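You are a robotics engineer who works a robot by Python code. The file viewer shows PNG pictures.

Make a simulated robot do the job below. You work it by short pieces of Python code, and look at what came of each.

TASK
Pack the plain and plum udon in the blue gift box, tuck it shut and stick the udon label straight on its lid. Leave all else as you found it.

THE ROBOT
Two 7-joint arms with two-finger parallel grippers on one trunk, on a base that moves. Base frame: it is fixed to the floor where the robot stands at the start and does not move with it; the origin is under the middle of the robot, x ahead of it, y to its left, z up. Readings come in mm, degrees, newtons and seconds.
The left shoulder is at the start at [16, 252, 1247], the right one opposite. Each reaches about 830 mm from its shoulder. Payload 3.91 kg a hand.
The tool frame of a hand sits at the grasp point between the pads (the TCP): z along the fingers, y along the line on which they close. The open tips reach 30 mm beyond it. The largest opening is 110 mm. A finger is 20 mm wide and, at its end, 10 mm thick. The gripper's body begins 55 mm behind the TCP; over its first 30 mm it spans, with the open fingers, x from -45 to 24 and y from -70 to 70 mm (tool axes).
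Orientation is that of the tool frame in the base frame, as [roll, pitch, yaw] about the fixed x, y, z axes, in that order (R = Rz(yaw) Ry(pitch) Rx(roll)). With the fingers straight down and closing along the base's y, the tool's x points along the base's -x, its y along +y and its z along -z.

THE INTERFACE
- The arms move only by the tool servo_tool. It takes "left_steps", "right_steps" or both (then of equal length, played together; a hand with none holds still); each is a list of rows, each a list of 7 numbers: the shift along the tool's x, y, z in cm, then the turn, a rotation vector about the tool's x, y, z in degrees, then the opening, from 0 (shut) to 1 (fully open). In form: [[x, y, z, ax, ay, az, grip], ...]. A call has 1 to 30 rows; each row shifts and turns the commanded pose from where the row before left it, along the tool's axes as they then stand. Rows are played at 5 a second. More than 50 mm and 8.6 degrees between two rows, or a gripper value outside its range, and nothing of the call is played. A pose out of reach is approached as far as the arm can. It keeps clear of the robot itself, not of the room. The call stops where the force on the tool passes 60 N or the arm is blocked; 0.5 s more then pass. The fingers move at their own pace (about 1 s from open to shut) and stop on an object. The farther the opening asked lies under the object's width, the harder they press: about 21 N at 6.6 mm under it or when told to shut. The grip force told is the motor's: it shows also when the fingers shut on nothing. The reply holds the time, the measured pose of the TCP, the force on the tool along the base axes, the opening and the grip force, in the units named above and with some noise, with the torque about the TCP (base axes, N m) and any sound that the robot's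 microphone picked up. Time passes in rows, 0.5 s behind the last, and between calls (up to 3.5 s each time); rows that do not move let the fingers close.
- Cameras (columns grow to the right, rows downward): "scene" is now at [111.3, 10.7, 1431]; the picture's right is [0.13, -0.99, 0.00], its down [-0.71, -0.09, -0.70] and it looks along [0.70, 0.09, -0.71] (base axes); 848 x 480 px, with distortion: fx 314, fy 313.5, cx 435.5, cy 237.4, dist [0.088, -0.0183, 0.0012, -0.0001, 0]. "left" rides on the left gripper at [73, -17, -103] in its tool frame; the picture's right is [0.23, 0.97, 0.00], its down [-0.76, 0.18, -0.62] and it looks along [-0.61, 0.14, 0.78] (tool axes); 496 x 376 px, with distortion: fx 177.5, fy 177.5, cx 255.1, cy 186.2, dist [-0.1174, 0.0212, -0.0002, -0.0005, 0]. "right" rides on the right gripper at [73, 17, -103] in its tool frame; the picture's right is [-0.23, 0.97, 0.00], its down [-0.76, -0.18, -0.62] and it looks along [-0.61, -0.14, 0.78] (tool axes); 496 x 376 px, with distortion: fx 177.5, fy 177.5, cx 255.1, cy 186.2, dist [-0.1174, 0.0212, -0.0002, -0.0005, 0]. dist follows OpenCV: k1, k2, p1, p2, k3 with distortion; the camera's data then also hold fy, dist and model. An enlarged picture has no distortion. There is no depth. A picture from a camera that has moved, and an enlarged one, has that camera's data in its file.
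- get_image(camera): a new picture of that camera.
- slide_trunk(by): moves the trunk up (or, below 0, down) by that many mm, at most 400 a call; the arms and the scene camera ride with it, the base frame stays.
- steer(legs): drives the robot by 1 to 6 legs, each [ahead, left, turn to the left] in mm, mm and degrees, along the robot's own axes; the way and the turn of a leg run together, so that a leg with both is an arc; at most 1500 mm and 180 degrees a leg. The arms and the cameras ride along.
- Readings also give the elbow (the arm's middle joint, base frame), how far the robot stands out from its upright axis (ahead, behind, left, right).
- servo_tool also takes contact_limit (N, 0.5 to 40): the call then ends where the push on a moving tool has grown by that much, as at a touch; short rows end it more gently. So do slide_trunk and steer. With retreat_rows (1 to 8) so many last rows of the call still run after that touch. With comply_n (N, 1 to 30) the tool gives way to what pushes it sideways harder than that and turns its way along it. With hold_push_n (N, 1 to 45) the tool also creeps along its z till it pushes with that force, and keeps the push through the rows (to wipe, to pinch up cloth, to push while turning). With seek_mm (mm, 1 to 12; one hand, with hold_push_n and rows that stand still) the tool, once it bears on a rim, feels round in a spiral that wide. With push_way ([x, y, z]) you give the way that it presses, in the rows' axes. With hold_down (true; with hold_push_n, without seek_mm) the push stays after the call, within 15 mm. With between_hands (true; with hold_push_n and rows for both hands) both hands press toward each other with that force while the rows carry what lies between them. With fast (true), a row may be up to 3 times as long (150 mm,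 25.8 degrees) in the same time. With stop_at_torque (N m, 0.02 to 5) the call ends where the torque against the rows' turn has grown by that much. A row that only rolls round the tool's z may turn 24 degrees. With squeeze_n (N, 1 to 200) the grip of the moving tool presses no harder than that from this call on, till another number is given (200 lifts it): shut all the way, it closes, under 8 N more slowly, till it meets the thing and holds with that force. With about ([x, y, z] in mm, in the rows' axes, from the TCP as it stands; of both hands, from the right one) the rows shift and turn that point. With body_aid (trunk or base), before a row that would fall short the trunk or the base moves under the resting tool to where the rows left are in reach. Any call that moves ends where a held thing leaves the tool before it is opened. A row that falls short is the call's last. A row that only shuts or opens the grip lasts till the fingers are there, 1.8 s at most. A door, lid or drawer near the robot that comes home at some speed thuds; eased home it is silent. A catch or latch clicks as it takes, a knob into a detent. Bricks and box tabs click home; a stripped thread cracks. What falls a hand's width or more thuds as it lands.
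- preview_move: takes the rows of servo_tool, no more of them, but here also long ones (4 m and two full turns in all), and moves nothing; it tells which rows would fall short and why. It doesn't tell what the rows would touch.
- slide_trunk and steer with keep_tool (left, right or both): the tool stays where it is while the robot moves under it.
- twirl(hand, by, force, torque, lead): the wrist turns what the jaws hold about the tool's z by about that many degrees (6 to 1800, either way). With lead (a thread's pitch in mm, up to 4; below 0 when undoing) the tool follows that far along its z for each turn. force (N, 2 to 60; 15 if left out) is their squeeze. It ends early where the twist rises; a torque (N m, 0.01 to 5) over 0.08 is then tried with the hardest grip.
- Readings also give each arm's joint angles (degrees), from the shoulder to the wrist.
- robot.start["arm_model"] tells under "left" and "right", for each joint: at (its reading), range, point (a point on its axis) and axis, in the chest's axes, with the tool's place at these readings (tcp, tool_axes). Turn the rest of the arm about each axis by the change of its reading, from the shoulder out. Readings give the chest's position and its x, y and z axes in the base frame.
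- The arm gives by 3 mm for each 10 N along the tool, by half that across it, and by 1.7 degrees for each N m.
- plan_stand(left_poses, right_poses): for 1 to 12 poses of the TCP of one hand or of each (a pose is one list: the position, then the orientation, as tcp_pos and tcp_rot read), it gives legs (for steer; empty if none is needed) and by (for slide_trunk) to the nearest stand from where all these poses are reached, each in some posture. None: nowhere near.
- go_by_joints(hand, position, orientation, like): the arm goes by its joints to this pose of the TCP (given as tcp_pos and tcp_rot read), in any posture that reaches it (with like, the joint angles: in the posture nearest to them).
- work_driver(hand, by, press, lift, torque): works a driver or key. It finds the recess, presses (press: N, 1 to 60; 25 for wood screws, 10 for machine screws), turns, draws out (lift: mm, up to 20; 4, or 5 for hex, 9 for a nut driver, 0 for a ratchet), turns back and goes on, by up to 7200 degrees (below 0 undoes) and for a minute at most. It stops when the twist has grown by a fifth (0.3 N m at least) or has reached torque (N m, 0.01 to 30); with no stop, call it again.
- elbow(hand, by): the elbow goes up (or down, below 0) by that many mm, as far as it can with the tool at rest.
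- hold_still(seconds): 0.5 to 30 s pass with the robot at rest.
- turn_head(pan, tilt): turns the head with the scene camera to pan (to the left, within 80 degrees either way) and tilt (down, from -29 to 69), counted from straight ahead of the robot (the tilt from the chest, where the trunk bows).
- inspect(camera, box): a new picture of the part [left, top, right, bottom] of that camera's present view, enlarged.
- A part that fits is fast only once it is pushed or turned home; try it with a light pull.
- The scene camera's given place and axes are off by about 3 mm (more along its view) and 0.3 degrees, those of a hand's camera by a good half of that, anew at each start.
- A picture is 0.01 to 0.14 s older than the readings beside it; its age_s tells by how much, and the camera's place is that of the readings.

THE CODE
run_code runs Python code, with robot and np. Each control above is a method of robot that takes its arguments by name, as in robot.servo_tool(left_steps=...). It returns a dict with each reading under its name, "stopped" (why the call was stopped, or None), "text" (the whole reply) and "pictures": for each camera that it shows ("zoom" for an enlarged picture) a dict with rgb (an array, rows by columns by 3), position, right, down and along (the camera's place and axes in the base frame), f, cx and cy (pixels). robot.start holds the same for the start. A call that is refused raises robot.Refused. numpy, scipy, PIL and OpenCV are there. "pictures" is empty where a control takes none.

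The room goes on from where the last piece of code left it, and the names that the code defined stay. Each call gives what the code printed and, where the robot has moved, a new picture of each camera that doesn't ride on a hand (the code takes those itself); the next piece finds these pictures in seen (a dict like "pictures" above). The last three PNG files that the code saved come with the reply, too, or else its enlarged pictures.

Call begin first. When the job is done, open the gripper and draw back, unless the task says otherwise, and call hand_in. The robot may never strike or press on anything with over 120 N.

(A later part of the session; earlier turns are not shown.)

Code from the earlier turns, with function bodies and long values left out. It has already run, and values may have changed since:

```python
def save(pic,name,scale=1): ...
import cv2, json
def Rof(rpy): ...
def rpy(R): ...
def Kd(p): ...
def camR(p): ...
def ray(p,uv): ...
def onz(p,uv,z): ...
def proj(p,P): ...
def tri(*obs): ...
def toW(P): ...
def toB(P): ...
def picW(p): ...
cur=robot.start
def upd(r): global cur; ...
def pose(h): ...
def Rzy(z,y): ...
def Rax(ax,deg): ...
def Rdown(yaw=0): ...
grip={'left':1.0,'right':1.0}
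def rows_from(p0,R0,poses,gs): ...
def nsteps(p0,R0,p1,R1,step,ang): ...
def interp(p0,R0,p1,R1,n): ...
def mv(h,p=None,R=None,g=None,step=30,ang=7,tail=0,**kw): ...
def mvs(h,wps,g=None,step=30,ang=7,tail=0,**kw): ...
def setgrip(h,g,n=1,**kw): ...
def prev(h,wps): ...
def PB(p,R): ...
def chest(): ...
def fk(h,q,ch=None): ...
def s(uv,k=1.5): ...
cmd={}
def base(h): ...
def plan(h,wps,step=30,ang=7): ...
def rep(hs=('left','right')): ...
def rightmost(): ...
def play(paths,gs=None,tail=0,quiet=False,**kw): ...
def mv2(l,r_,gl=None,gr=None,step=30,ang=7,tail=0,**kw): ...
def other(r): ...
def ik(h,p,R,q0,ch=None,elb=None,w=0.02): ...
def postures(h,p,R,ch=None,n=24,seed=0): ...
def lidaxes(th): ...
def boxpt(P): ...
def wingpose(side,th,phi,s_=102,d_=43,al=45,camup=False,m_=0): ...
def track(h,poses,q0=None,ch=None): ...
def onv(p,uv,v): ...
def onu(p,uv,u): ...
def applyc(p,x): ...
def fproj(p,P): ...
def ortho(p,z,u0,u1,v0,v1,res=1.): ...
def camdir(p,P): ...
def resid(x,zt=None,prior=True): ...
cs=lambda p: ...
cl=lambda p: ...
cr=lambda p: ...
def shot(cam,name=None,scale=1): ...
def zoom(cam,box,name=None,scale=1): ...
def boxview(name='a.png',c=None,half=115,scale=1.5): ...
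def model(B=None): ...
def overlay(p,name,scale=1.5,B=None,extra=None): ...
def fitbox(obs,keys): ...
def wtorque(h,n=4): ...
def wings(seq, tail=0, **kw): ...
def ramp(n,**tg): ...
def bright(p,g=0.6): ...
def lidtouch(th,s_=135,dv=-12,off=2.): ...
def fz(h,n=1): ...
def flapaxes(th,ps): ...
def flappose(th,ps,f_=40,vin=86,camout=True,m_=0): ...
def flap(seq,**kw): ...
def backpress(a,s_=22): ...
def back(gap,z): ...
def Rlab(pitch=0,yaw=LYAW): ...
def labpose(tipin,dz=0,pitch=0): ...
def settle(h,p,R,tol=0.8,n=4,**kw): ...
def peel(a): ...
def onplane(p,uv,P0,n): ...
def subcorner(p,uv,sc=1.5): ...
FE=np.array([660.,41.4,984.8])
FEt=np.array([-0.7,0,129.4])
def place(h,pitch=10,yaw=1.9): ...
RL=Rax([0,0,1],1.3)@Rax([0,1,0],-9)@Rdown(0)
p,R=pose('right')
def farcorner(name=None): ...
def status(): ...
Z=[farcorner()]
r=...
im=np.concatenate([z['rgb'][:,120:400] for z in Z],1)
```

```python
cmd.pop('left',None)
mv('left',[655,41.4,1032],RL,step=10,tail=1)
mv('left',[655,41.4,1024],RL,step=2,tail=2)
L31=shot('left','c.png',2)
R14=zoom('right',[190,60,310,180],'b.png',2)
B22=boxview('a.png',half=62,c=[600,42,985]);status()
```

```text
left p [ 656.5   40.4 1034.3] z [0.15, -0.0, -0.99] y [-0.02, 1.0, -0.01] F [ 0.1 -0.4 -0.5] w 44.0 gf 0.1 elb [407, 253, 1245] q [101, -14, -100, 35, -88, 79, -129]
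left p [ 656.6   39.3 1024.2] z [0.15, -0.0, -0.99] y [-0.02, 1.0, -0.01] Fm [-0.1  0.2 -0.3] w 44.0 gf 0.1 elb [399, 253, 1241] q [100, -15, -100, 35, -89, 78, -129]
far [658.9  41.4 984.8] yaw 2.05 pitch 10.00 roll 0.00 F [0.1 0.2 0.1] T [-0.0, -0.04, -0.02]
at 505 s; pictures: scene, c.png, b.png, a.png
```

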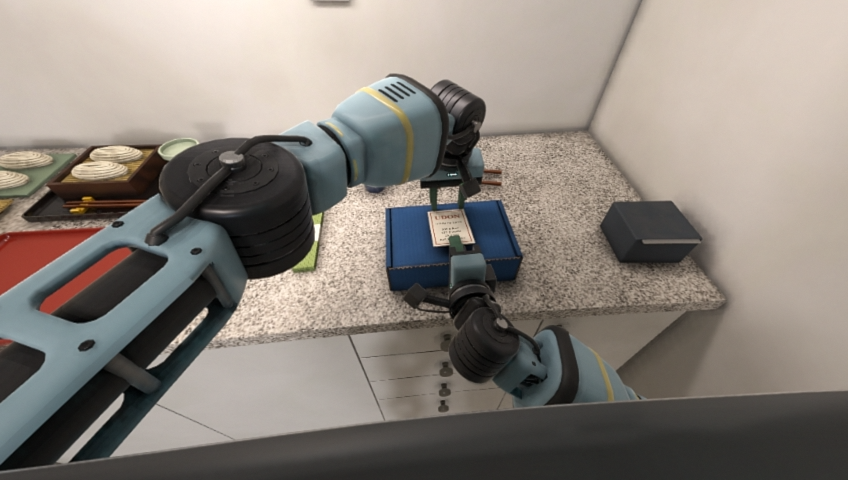

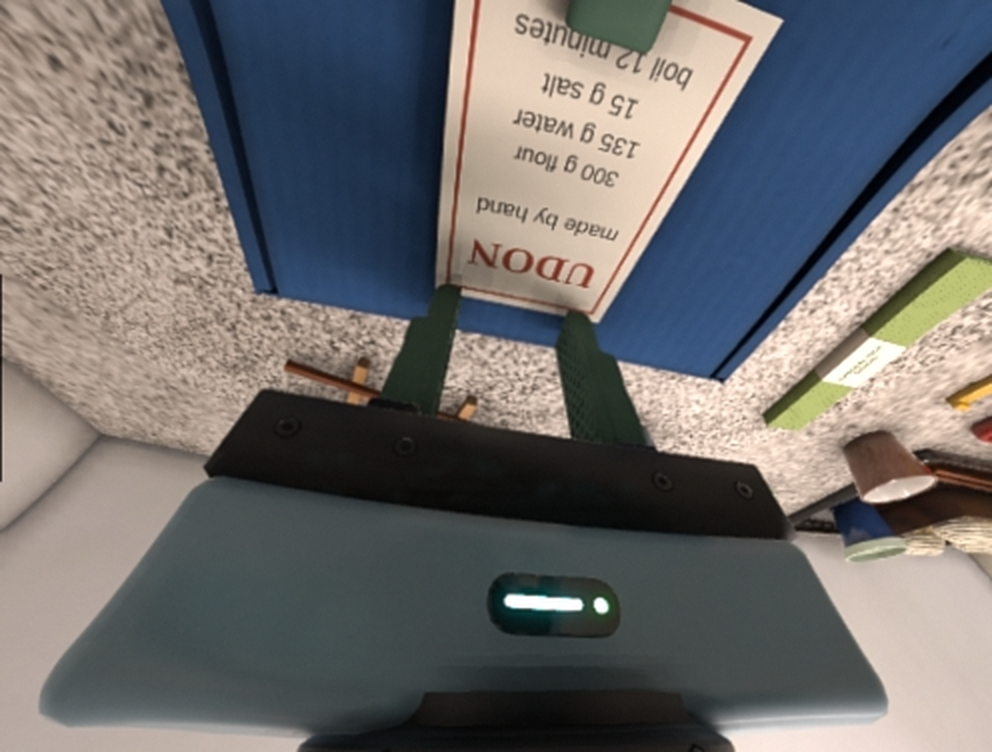

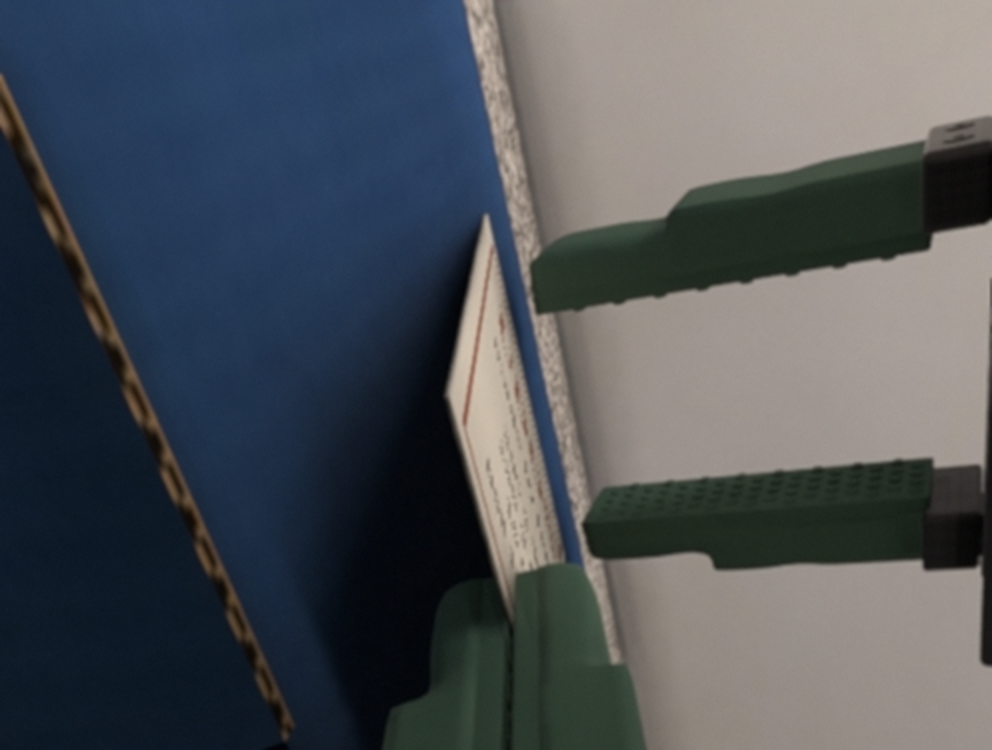

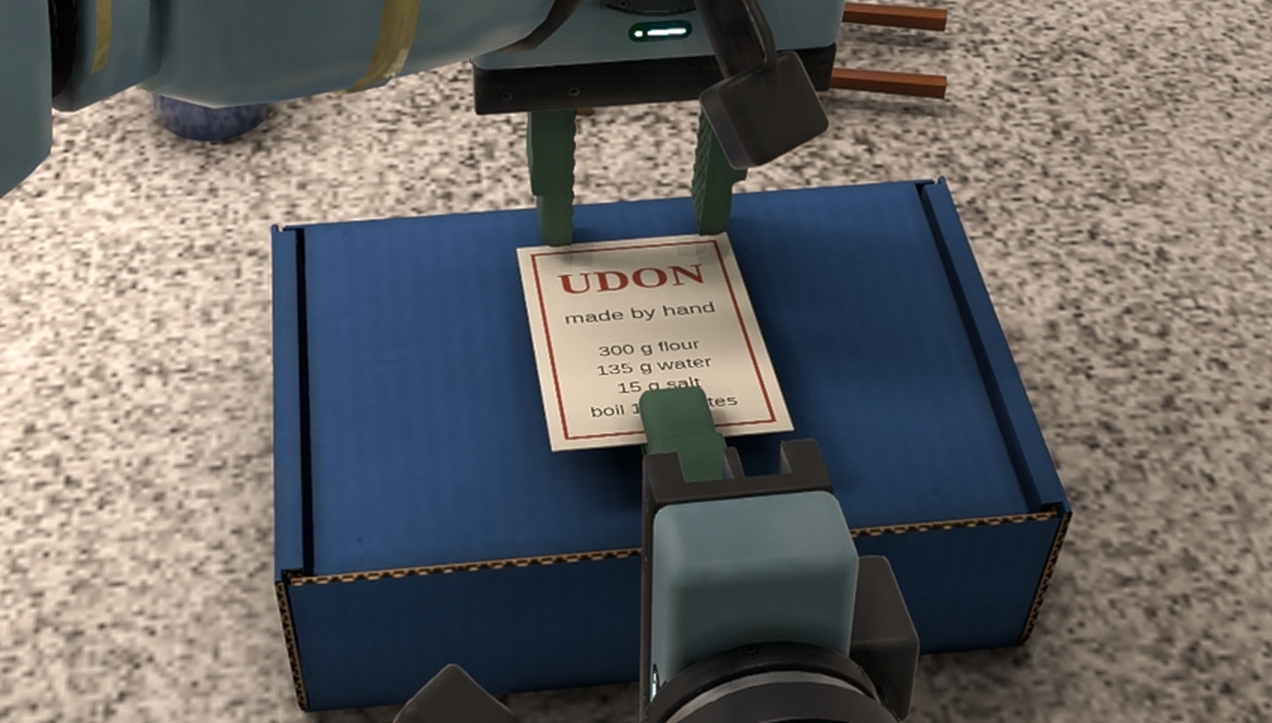

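```python
cmd.pop('left',None)
mv('left',[651.5,42,1021.5],RL,step=2,tail=2)
r=upd(robot.servo_tool(left_steps=[[0,0,0,0,0,0,grip['left']]]*8,hold_push_n=2,hold_down=True));cmd.pop('left',None);rep();status()
L31=shot('left','c.png',2)
R14=zoom('right',[190,60,310,180],'b.png',2)
B22=boxview('a.png',half=62,c=[600,42,985])
```

```text
left p [ 649.6   42.1 1021.1] z [0.16, 0.01, -0.99] y [-0.02, 1.0, 0.0] Fm [-0.  -0.1 -0.8] w 44.0 gf 0.1 elb [410, 262, 1242] q [101, -13, -100, 39, -89, 78, -126]
left p [ 651.2   42.1 1018.3] z [0.16, 0.01, -0.99] y [-0.02, 1.0, 0.0] Fm [0.2 0.  1.5] w 44.0 gf 0.0 elb [408, 257, 1238] q [100, -13, -100, 38, -89, 78, -126]
right p [ 531.5   37.6 1007.1] z [0.98, 0.04, -0.17] y [0.17, 0.01, 0.98] Fm [ 0.1 -0.2  0.1] w 0.0 gf 18.5 elb [216, -235, 952] q [31, 21, -57, 120, -40, -71, 153]
extra {'left_still pressing with': 2}
far [658.8  41.5 984.6] yaw 2.05 pitch 10.00 roll 0.00 F [ 0.1 -0.2  0.1] T [0.01, -0.04, -0.05]
at 508 s; pictures: scene, c.png, b.png, a.png
```

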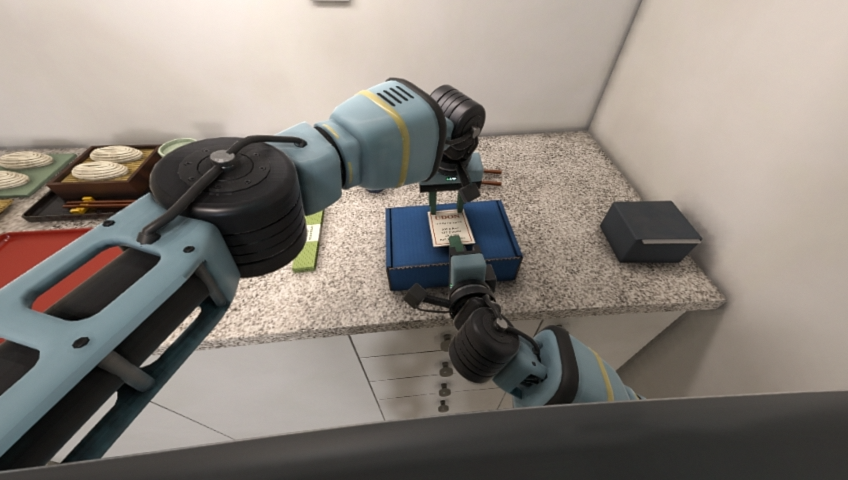

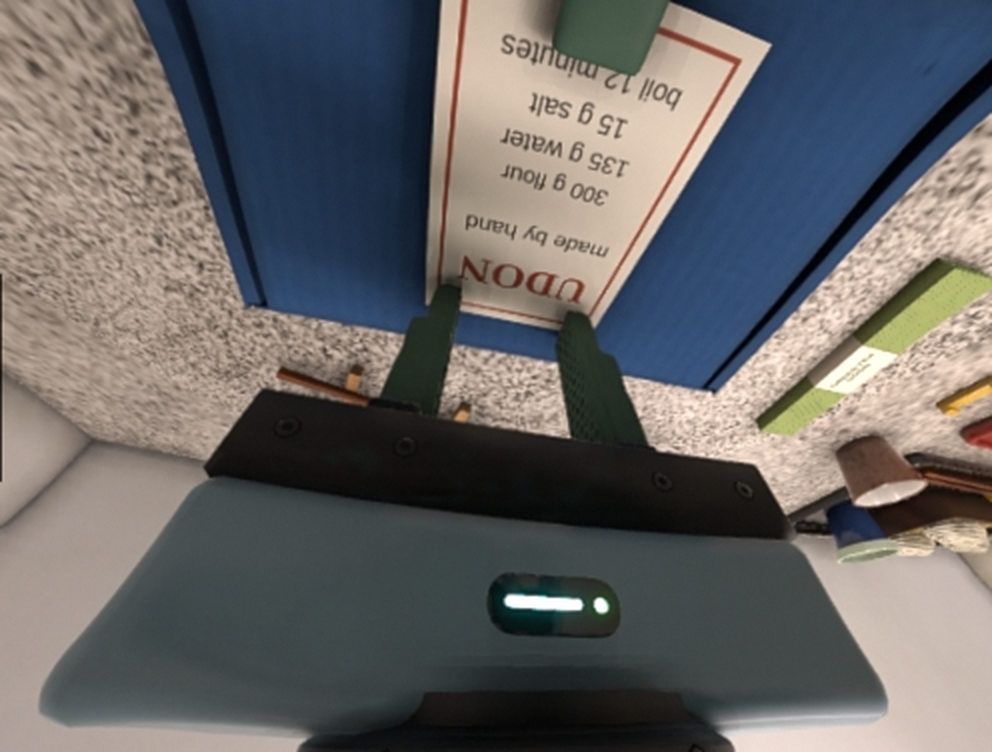

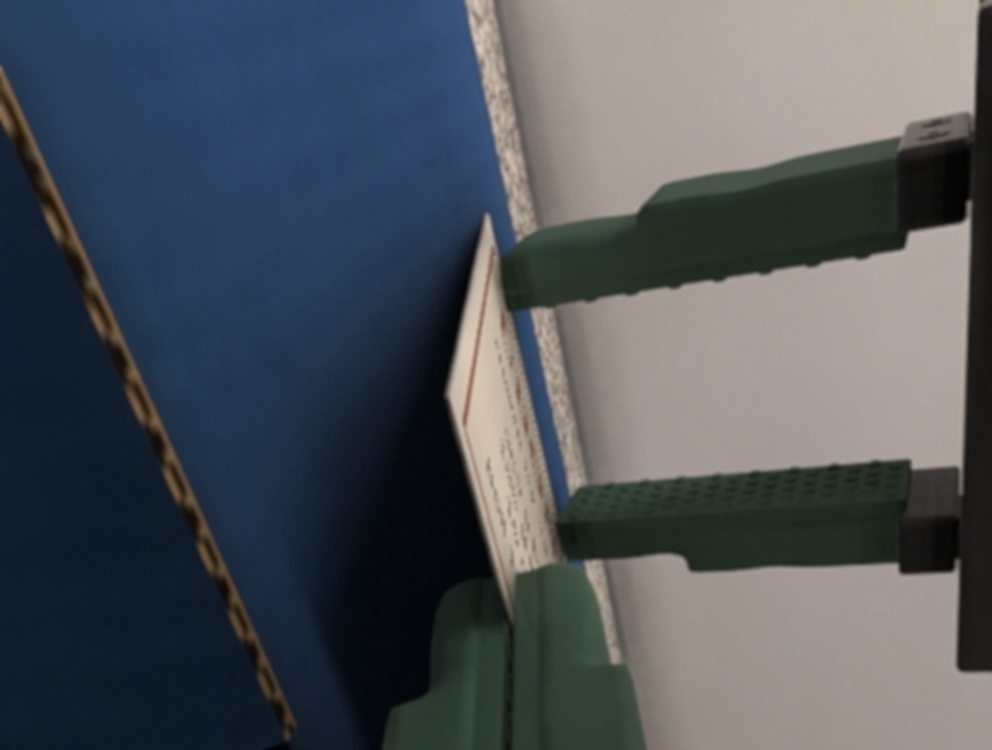

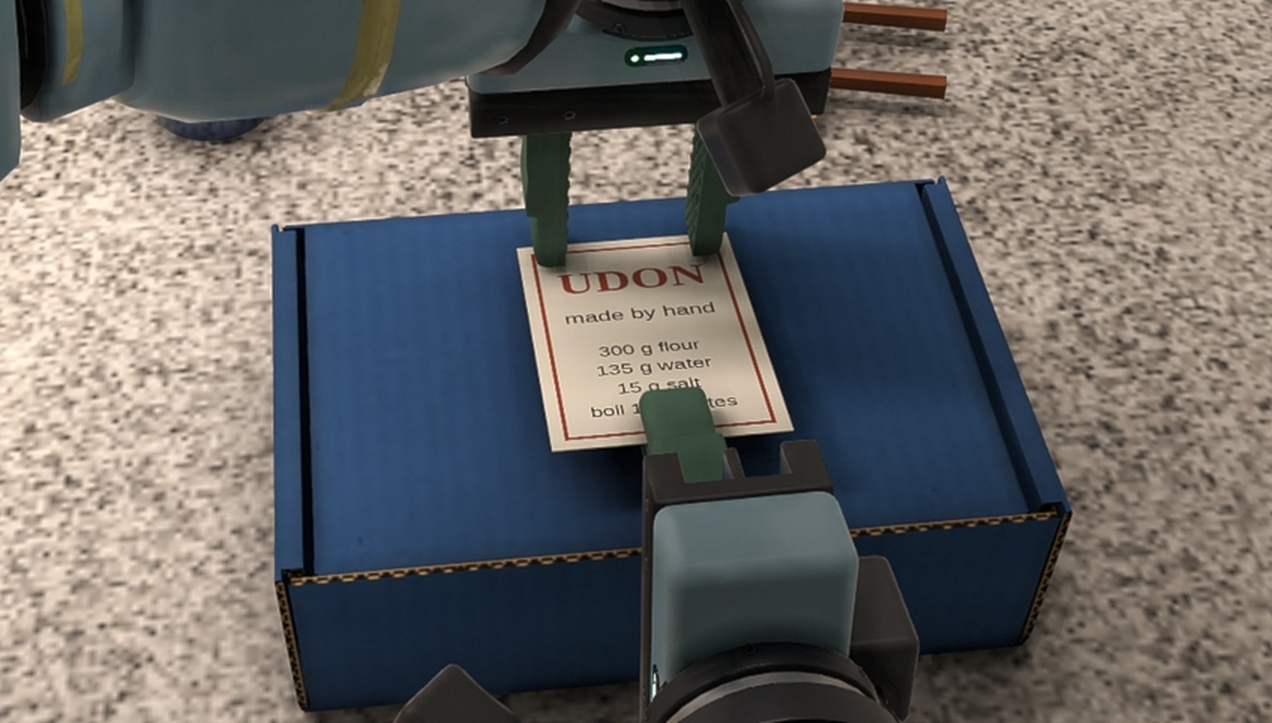

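```python
setgrip('right',0.065,n=3);rep('left')
p,R=base('right')
r=mv('right',p-R[:,2]*6,R,step=1.5,tail=2);rep('left')
R14=zoom('right',[190,60,310,180],'b.png',2)
B22=boxview('a.png',half=62,c=[600,42,985])
```

```text
right p [ 531.4   37.6 1007.2] z [0.98, 0.04, -0.17] y [0.17, 0.01, 0.98] Fm [-0.2 -0.  -0.2] w 8.3 gf 0.1 elb [216, -235, 952] q [31, 21, -57, 120, -40, -71, 153]
extra {'left_still pressing with': 2}
left p [ 651.2   42.1 1017.8] z [0.16, 0.01, -0.99] y [-0.03, 1.0, 0.0] Fm [0.2 0.1 1. ] w 44.0 gf 0.0 elb [408, 260, 1239] q [100, -13, -100, 38, -89, 78, -126]
extra {'left_still pressing with': 2}
right p [ 526.9   36.9 1008.4] z [0.98, 0.04, -0.17] y [0.17, 0.01, 0.98] Fm [ 0.2 -0.6 -0.1] w 8.3 gf 0.9 elb [210, -236, 954] q [30, 21, -57, 122, -40, -71, 153]
extra {'left_still pressing with': 2}
left p [ 651.1   42.  1017.9] z [0.16, 0.01, -0.99] y [-0.02, 1.0, 0.0] Fm [0.1 0.4 1. ] w 44.0 gf 0.1 elb [405, 261, 1238] q [100, -13, -100, 38, -89, 78, -126]
extra {'left_still pressing with': 2}
at 510 s; pictures: scene, b.png, a.png
```

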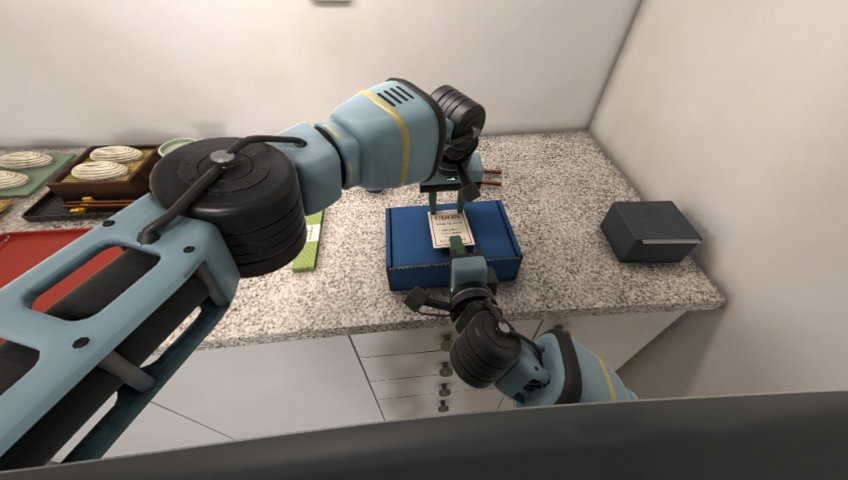

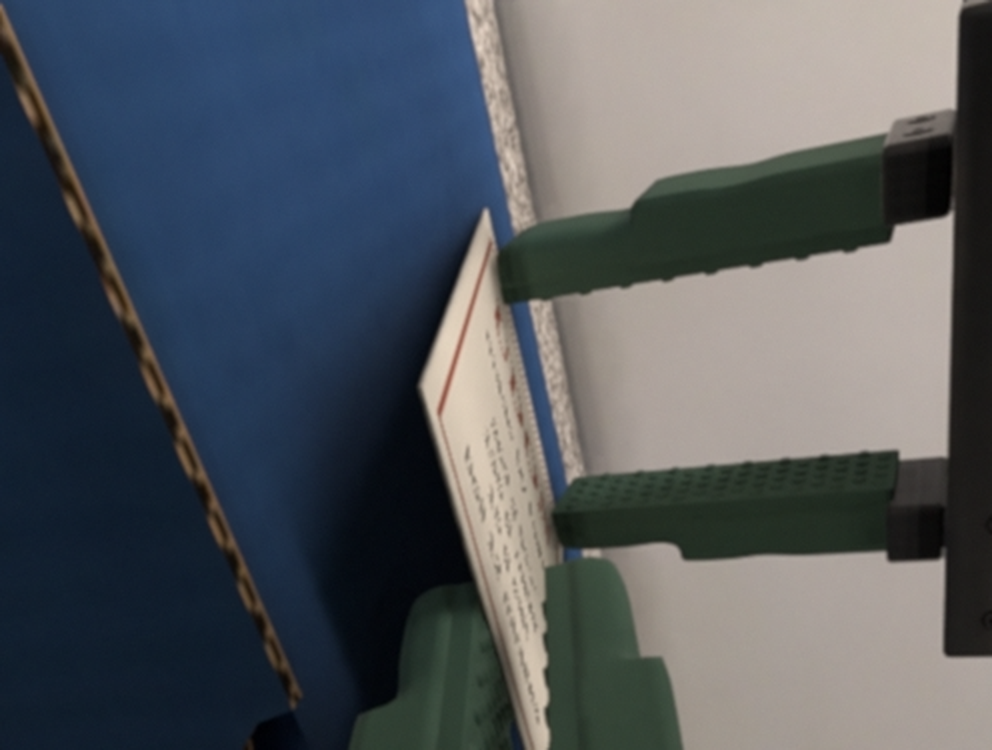

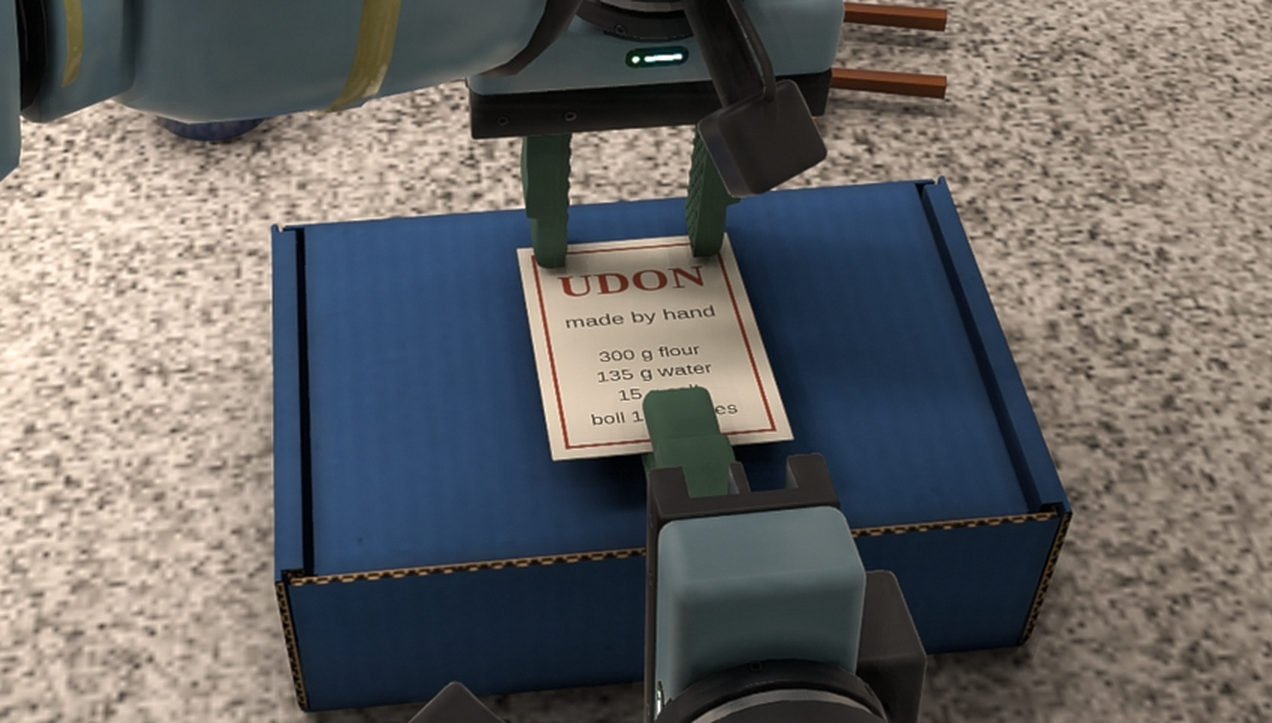

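```python
p,R=base('right')
d=np.array([np.cos(np.radians(1.9)),np.sin(np.radians(1.9)),0])
r=mv('right',p-d*20+[0,0,-0.5],R,step=1.5,tail=3);rep('left')
R14=zoom('right',[170,60,310,190],'b.png',2)
B22=boxview('a.png',half=62,c=[600,42,985])
L31=shot('left','c.png',2)
```

```text
right p [ 506.9   37.7 1007.5] z [0.98, 0.04, -0.17] y [0.17, 0.01, 0.98] Fm [ 0.2 -0.3 -0.2] w 8.2 gf 0.0 elb [201, -235, 949] q [28, 22, -58, 124, -42, -73, 153]
extra {'left_still pressing with': 2}
left p [ 651.6   41.1 1016.4] z [0.16, 0.0, -0.99] y [-0.02, 1.0, -0.0] Fm [ 0.1 -0.5  2.5] w 43.9 gf 0.1 elb [404, 261, 1237] q [100, -13, -101, 38, -89, 78, -127]
extra {'left_still pressing with': 2}
at 514 s; pictures: scene, b.png, a.png, c.png
```

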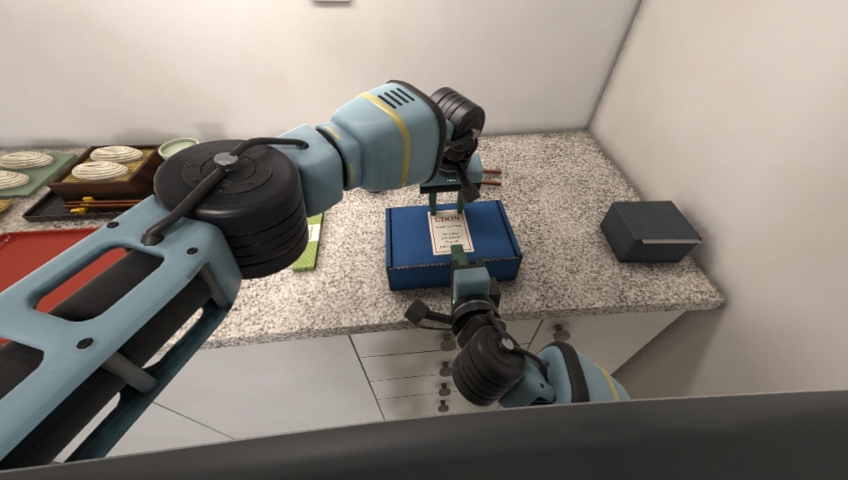

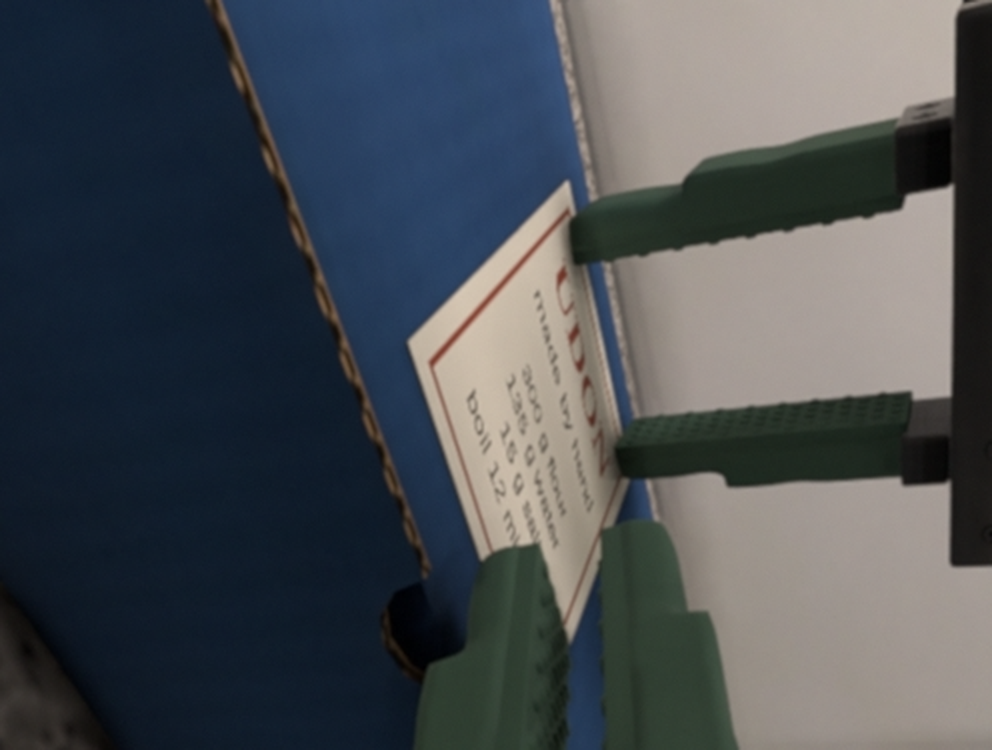

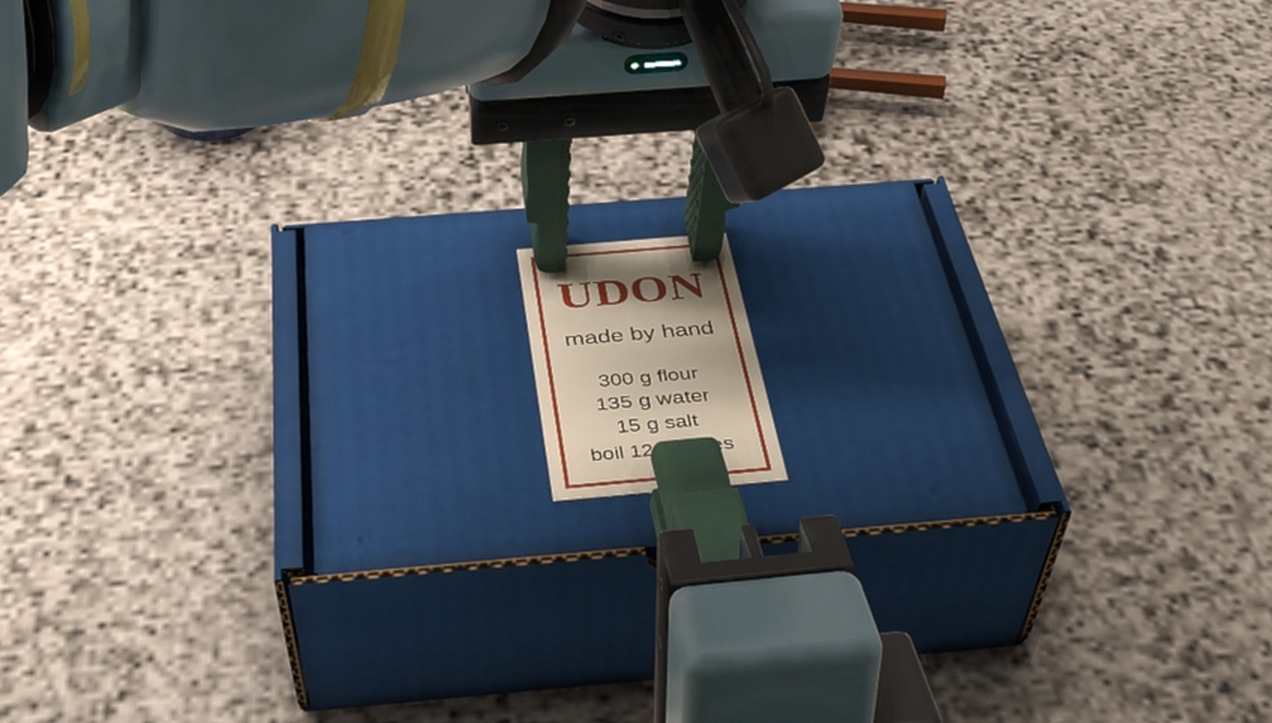

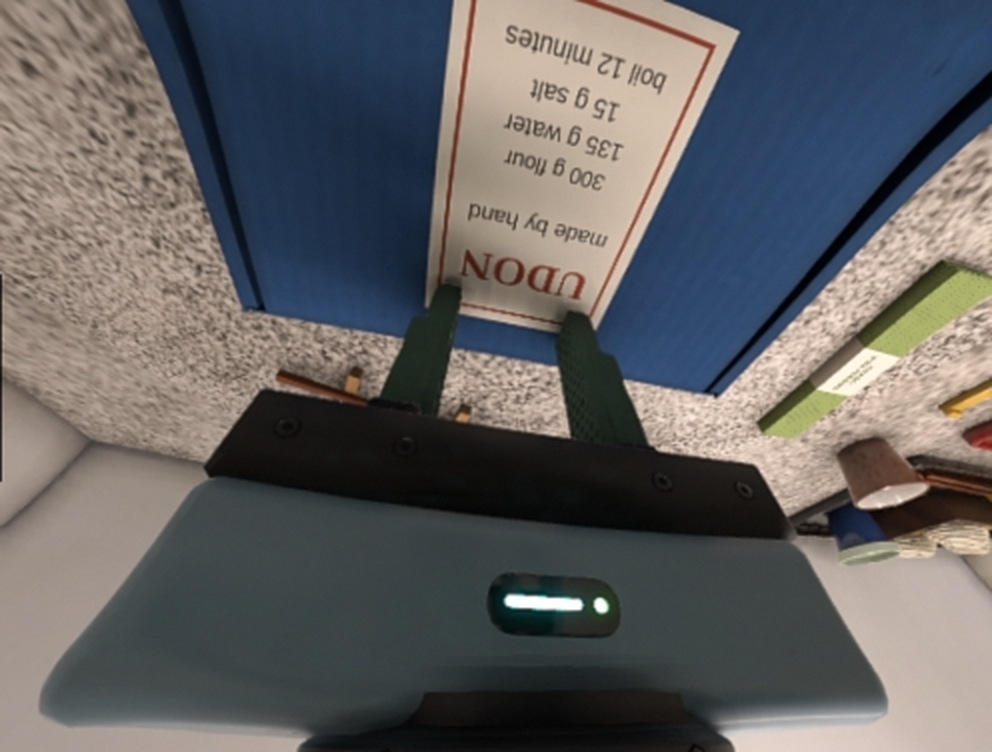

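```python
def lidz(u): return 981.8+(u-550)*0.027
def onlid(p,uv,off=0.8):
    z=984
    for i in range(4): X=onz(p,uv,z);z=lidz(X[0])+off
    return X
def labcheck(p,C,B):
    C={k:onlid(p,s(uv)) for k,uv in C.items()};B={k:onlid(p,s(uv),0) for k,uv in B.items()}
    an=lambda d:np.degrees(np.arctan2(d[1],d[0]));an2=lambda d:np.degrees(np.arctan2(-d[0],d[1]))
    for n,X in(('label',C),('lid',B)):
        print(n,'centre',np.mean(list(X.values()),0),'yaws',np.round([an(X['TL']-X['BL']),an(X['TR']-X['BR']),an2(X['TL']-X['TR']),an2(X['BL']-X['BR'])],2).tolist())
labcheck(B22,dict(TL=(517,250),TR=(726,235),BL=(554,501),BR=(788,479)),dict(TL=(304,228),TR=(916,183),BL=(315,572),BR=(1028,511)))
p,R=base('right')
mv('right',p+[-10,-10,25],R,step=8)
mv('right',[480,-110,1060],R,step=15);print(rightmost());rep('left')
```

```text
label centre [602.4  39.1 984. ] yaws [1.85, 1.85, 1.17, 2.01]
lid centre [602.8  39.9 983.2] yaws [1.49, 1.16, 1.45, 1.25]
right p [ 497.3   27.4 1033.4] z [0.98, 0.04, -0.17] y [0.17, 0.01, 0.98] F [ 0.2 -0.9  0.6] w 8.2 gf 0.1 elb [203, -245, 951] q [29, 22, -57, 129, -40, -76, 149]
extra {'left_still pressing with': 2}
right p [ 481.5 -108.8 1060.6] z [0.98, 0.04, -0.17] y [0.17, 0.01, 0.98] F [-0.4  0.3  0.2] w 8.2 gf 0.0 elb [136, -365, 1007] q [17, 46, -37, 144, -26, -66, 152]
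extra {'left_still pressing with': 2}
!! rightmost -441.9821081421105
-441.9821081421105
left p [ 651.4   41.6 1016.4] z [0.16, 0.01, -0.99] y [-0.02, 1.0, 0.0] F [-0.1  1.2  1.1] w 43.9 gf 0.0 elb [405, 259, 1236] q [100, -13, -101, 38, -90, 78, -126]
extra {'left_still pressing with': 2}
at 517 s; pictures: scene
```

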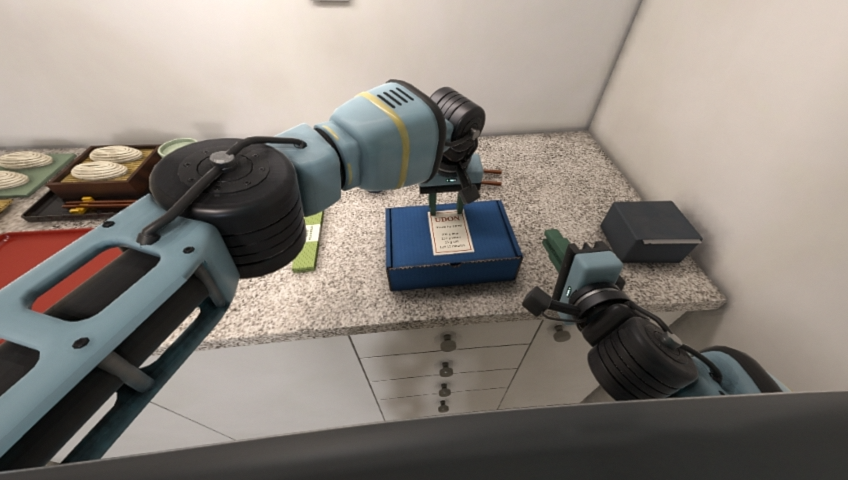

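```python
r=other(robot.elbow(hand='right',by=-70));rep('right');print(rightmost())
def press(u,v,R,f=10,n=10):
    tip=np.array([u,v+ (u-603)*np.tan(np.radians(1.5)),lidz(u)+1])
    low=abs(R[2,0])*10
    mv('left',tip+[0,0,low+8]-30*R[:,2],R,step=8,quiet=True)
    mv('left',tip+[0,0,low+2]-30*R[:,2],R,step=2,quiet=True,tail=1,contact_limit=5)
    r=upd(robot.servo_tool(left_steps=[[0,0,0,0,0,0,grip['left']]]*n,hold_push_n=f));cmd.pop('left',None)
    p,Q=pose('left');print(u,v,'tip',p+30*Q[:,2],'F',toW(r.get('left_mean force',r['left_ft_force'])),toW(r['left_ft_force']),r['stopped'],[k for k in r if k not in robot.start and 'mean' not in k and 'allow' not in k])
    mv('left',p+[0,0,12],Q,step=4,quiet=True);cmd.pop('left',None)
r=upd(robot.servo_tool(left_steps=[[0,0,0,0,0,0,grip['left']]]*10,hold_push_n=8));cmd.pop('left',None);rep('left')
p,Q=pose('left');mv('left',p+[0,0,12],Q,step=3,quiet=True);cmd.pop('left',None)
RP=Rax([0,0,1],1.5)@Rax([0,1,0],-1.6)@Rdown(0)
press(625,39.2,Rax([0,0,1],1.5)@Rax([0,1,0],-4)@Rdown(0))
for u in(603,581,558): press(u,39.2,RP)
B23=boxview('a.png',half=62,c=[600,42,985])
```

```text
right p [ 481.3 -108.8 1060.4] z [0.98, 0.04, -0.17] y [0.17, 0.01, 0.98] F [ 0.1 -0.4  1.1] w 8.2 gf 0.0 elb [74, -255, 932] q [2, 23, -17, 144, -18, -56, 123]
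extra {'left_still pressing with': 2}
-326.9821081421105
left p [ 652.2   41.4 1016.2] z [0.16, 0.01, -0.99] y [-0.03, 1.0, 0.0] Fm [0.3 0.5 7.4] w 43.9 gf 0.0 elb [407, 258, 1237] q [100, -13, -101, 38, -90, 78, -127]
625 39.2 tip [625.3  38.5 983.9] F [0.2 0.7 9.2] [ 0.6  0.8 10. ] None []
603 39.2 tip [603.9  38.3 983.5] F [-0.3  0.2  9.3] [-0.8 -0.4 10.1] None []
581 39.2 tip [580.7  38.5 983.9] F [-0.3  0.8  9.4] [ 0.7  0.7 11.1] None []
558 39.2 tip [557.8  38.2 982.5] F [-0.6  1.4  8.8] [-0.7  1.8 10.4] None []
at 545 s; pictures: scene, a.png
```

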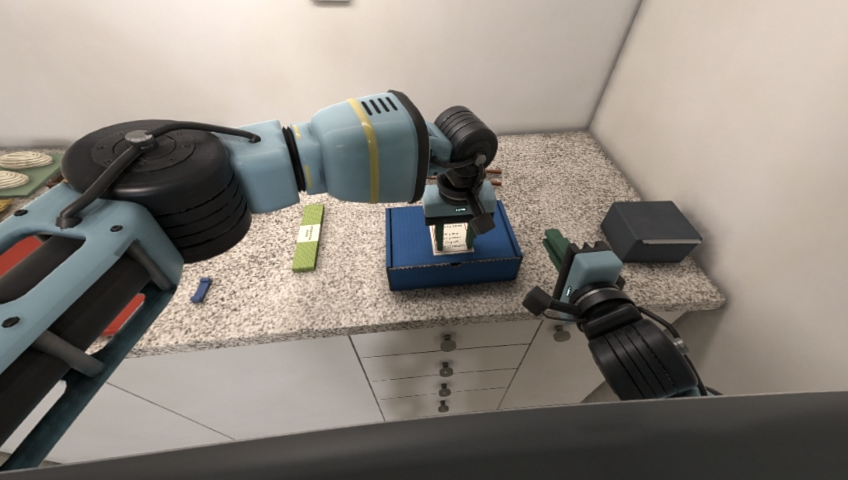

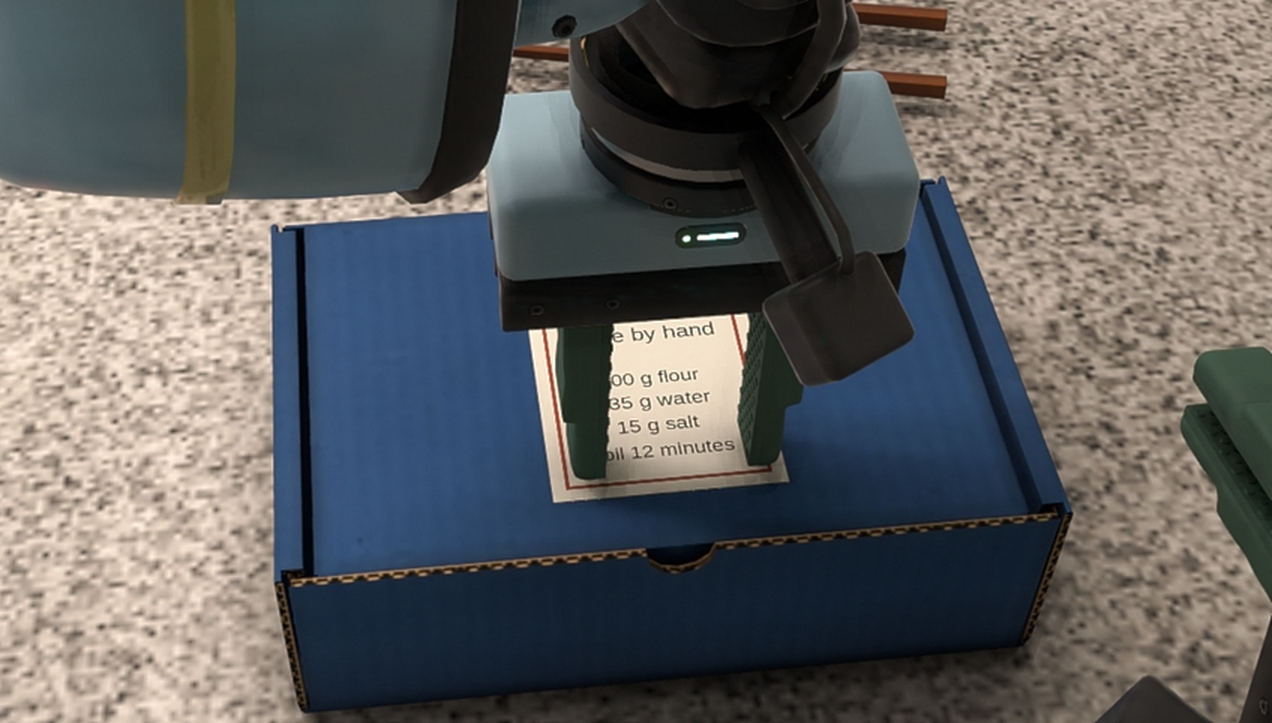

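```python
p,Q=pose('left');mv('left',p+[0,0,5],Q,g=0.0,tail=5,quiet=True,squeeze_n=10)
for u,t in((558,-1.6),(581,-1.6),(603,-1.6),(625,-4),(646,-8)):
    press(u,39.2,Rax([0,0,1],1.5)@Rax([0,1,0],t)@Rdown(0),f=12)
mv('left',[620,42,1075],RL,step=12,tail=2)
B23=boxview('a.png',half=62,c=[600,42,985])
L32=shot('left','b.png',2)
```

```text
558 39.2 tip [557.3  37.4 981.8] F [-0.8  1.6 10.5] [-0.1  1.6 12.7] None []
581 39.2 tip [580.9  37.5 982.7] F [-0.5  0.9 10.9] [-0.8  1.6 12. ] None []
603 39.2 tip [603.4  39.3 983.4] F [-0.8  1.  11.2] [-1.8  1.8 12.4] None []
625 39.2 tip [626.5  38.4 984.8] F [-0.1  0.9 10.4] [-0.4  1.  12.8] None []
646 39.2 tip [646.5  41.5 985.4] F [-2.   1.1 10.7] [-1.8  1.5 12.6] None []
left p [ 620.3   42.2 1074.4] z [0.15, 0.0, -0.99] y [-0.03, 1.0, 0.0] Fm [-0.3  0.8  0.4] w 0.0 gf 13.9 elb [414, 294, 1272] q [106, -7, -97, 54, -89, 83, -117]
at 575 s; pictures: scene, a.png, b.png
```

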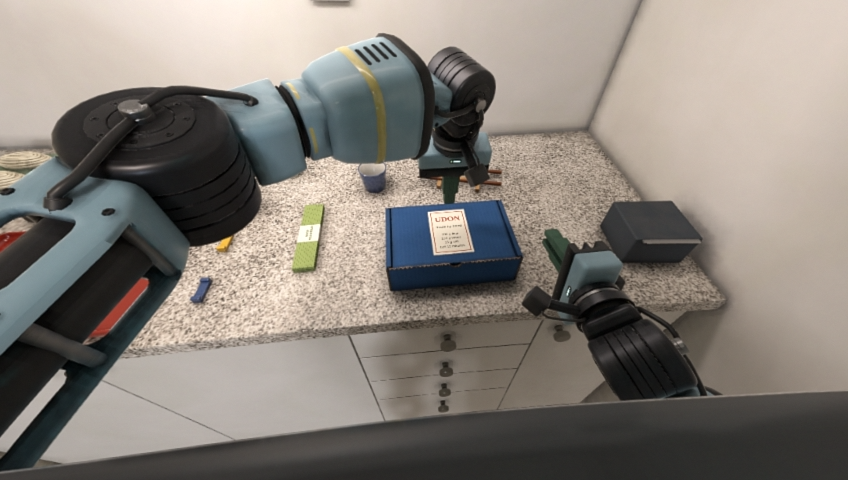

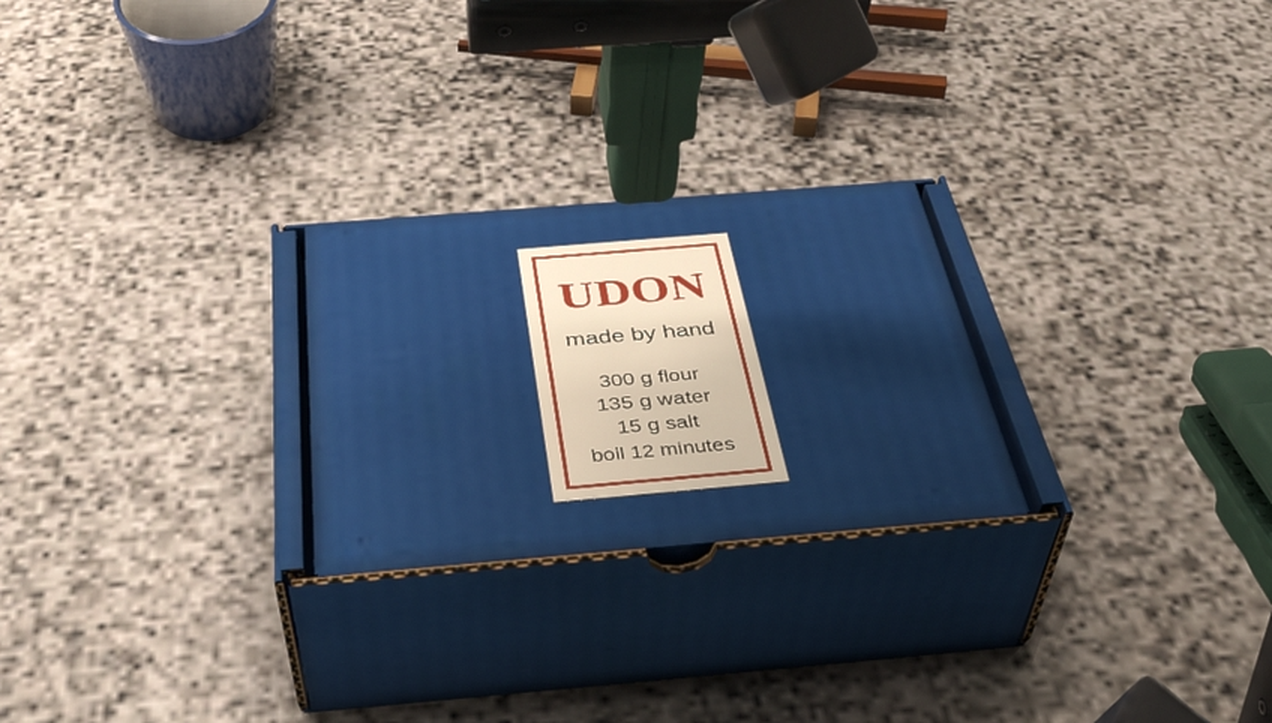

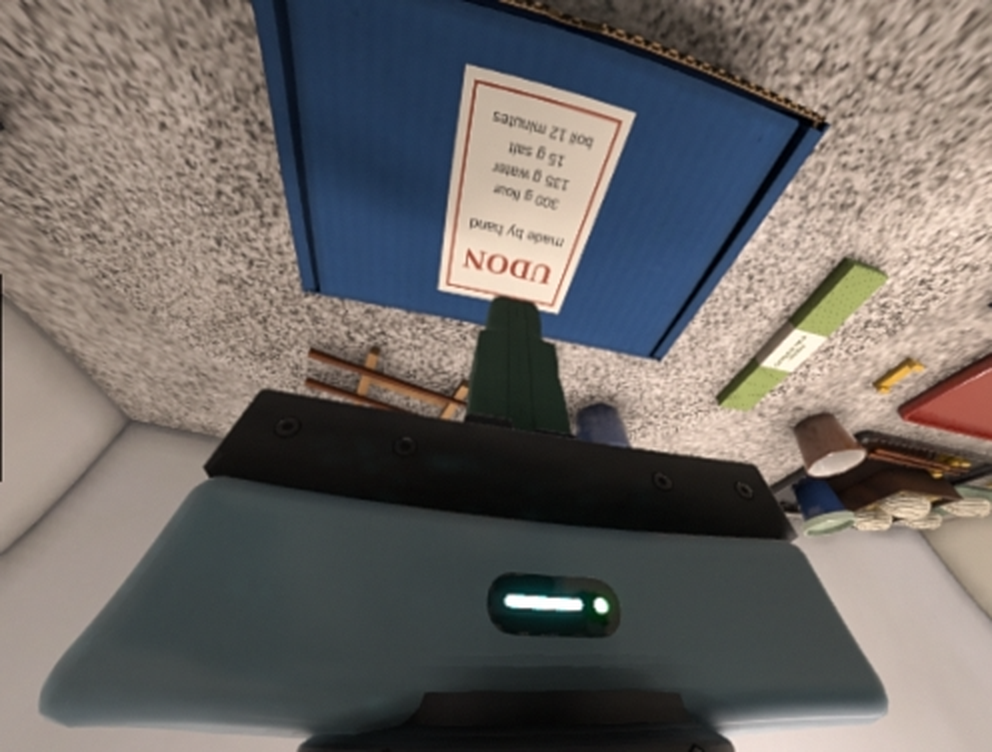

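```python
mv('left',[603,39,1022],RP,step=10,quiet=True)
mv('left',[603,39,1016],RP,step=2,quiet=True,tail=1,contact_limit=4)
r=upd(robot.servo_tool(left_steps=[[0,0,0,0,0,0,0]]*7,hold_push_n=2));cmd.pop('left',None);rep('left')
for i in range(2):
    r=upd(robot.servo_tool(left_steps=[[0,0.05,0,0,0,0,0]]*4+[[0]*7]*2,hold_push_n=2));cmd.pop('left',None);rep('left')
p,Q=pose('left');mv('left',p+[0,0,12],Q,step=3,quiet=True);cmd.pop('left',None)
mv('left',[620,42,1075],RL,step=12,tail=2)
B24=boxview('a.png',half=62,c=[600,42,985])
oa=ortho(B23,984.,490,710,-110,190,res=0.25);ob=ortho(B24,984.,490,710,-110,190,res=0.25)
def shift(a,b,sl):
    ga=cv2.cvtColor(a[sl],cv2.COLOR_RGB2GRAY).astype(np.float32);gb=cv2.cvtColor(b[sl],cv2.COLOR_RGB2GRAY).astype(np.float32)
    (dx,dy),q=cv2.phaseCorrelate(ga,gb,cv2.createHanningWindow(ga.shape[::-1],cv2.CV_32F));return round(-dy*.25,2),round(-dx*.25,2),round(q,2)
print('label du,dv',shift(oa,ob,np.s_[230:680,420:790]),'box left corner',shift(oa,ob,np.s_[640:860,40:260]),'box right corner',shift(oa,ob,np.s_[620:840,980:1190]))
save(ob,'b.png')
```

```text
left p [ 603.1   39.8 1013.6] z [0.03, 0.0, -1.0] y [-0.03, 1.0, 0.0] Fm [-0.  -0.3  1.3] w 0.0 gf 14.1 elb [412, 284, 1238] q [100, -9, -98, 50, -87, 83, -120]
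left p [ 602.5   40.  1014.3] z [0.03, 0.0, -1.0] y [-0.03, 1.0, 0.0] Fm [-0.2 -1.2  1.8] w 0.0 gf 13.6 elb [414, 287, 1239] q [100, -9, -98, 50, -87, 83, -120]
left p [ 602.2   41.9 1014.9] z [0.03, 0.0, -1.0] y [-0.03, 1.0, -0.0] Fm [-0.  -1.9  2.5] w 0.0 gf 14.5 elb [412, 290, 1239] q [100, -8, -98, 51, -87, 83, -120]
left p [ 619.7   41.3 1075.2] z [0.15, -0.0, -0.99] y [-0.02, 1.0, -0.01] Fm [ 0.4 -0.  -0.2] w 0.0 gf 14.4 elb [413, 294, 1272] q [106, -7, -97, 54, -89, 83, -117]
label du,dv (0.01, 0.07, 1.02) box left corner (-0.18, 0.01, 1.16) box right corner (-0.15, 0.08, 1.1)
at 585 s; pictures: scene, a.png, b.png
```

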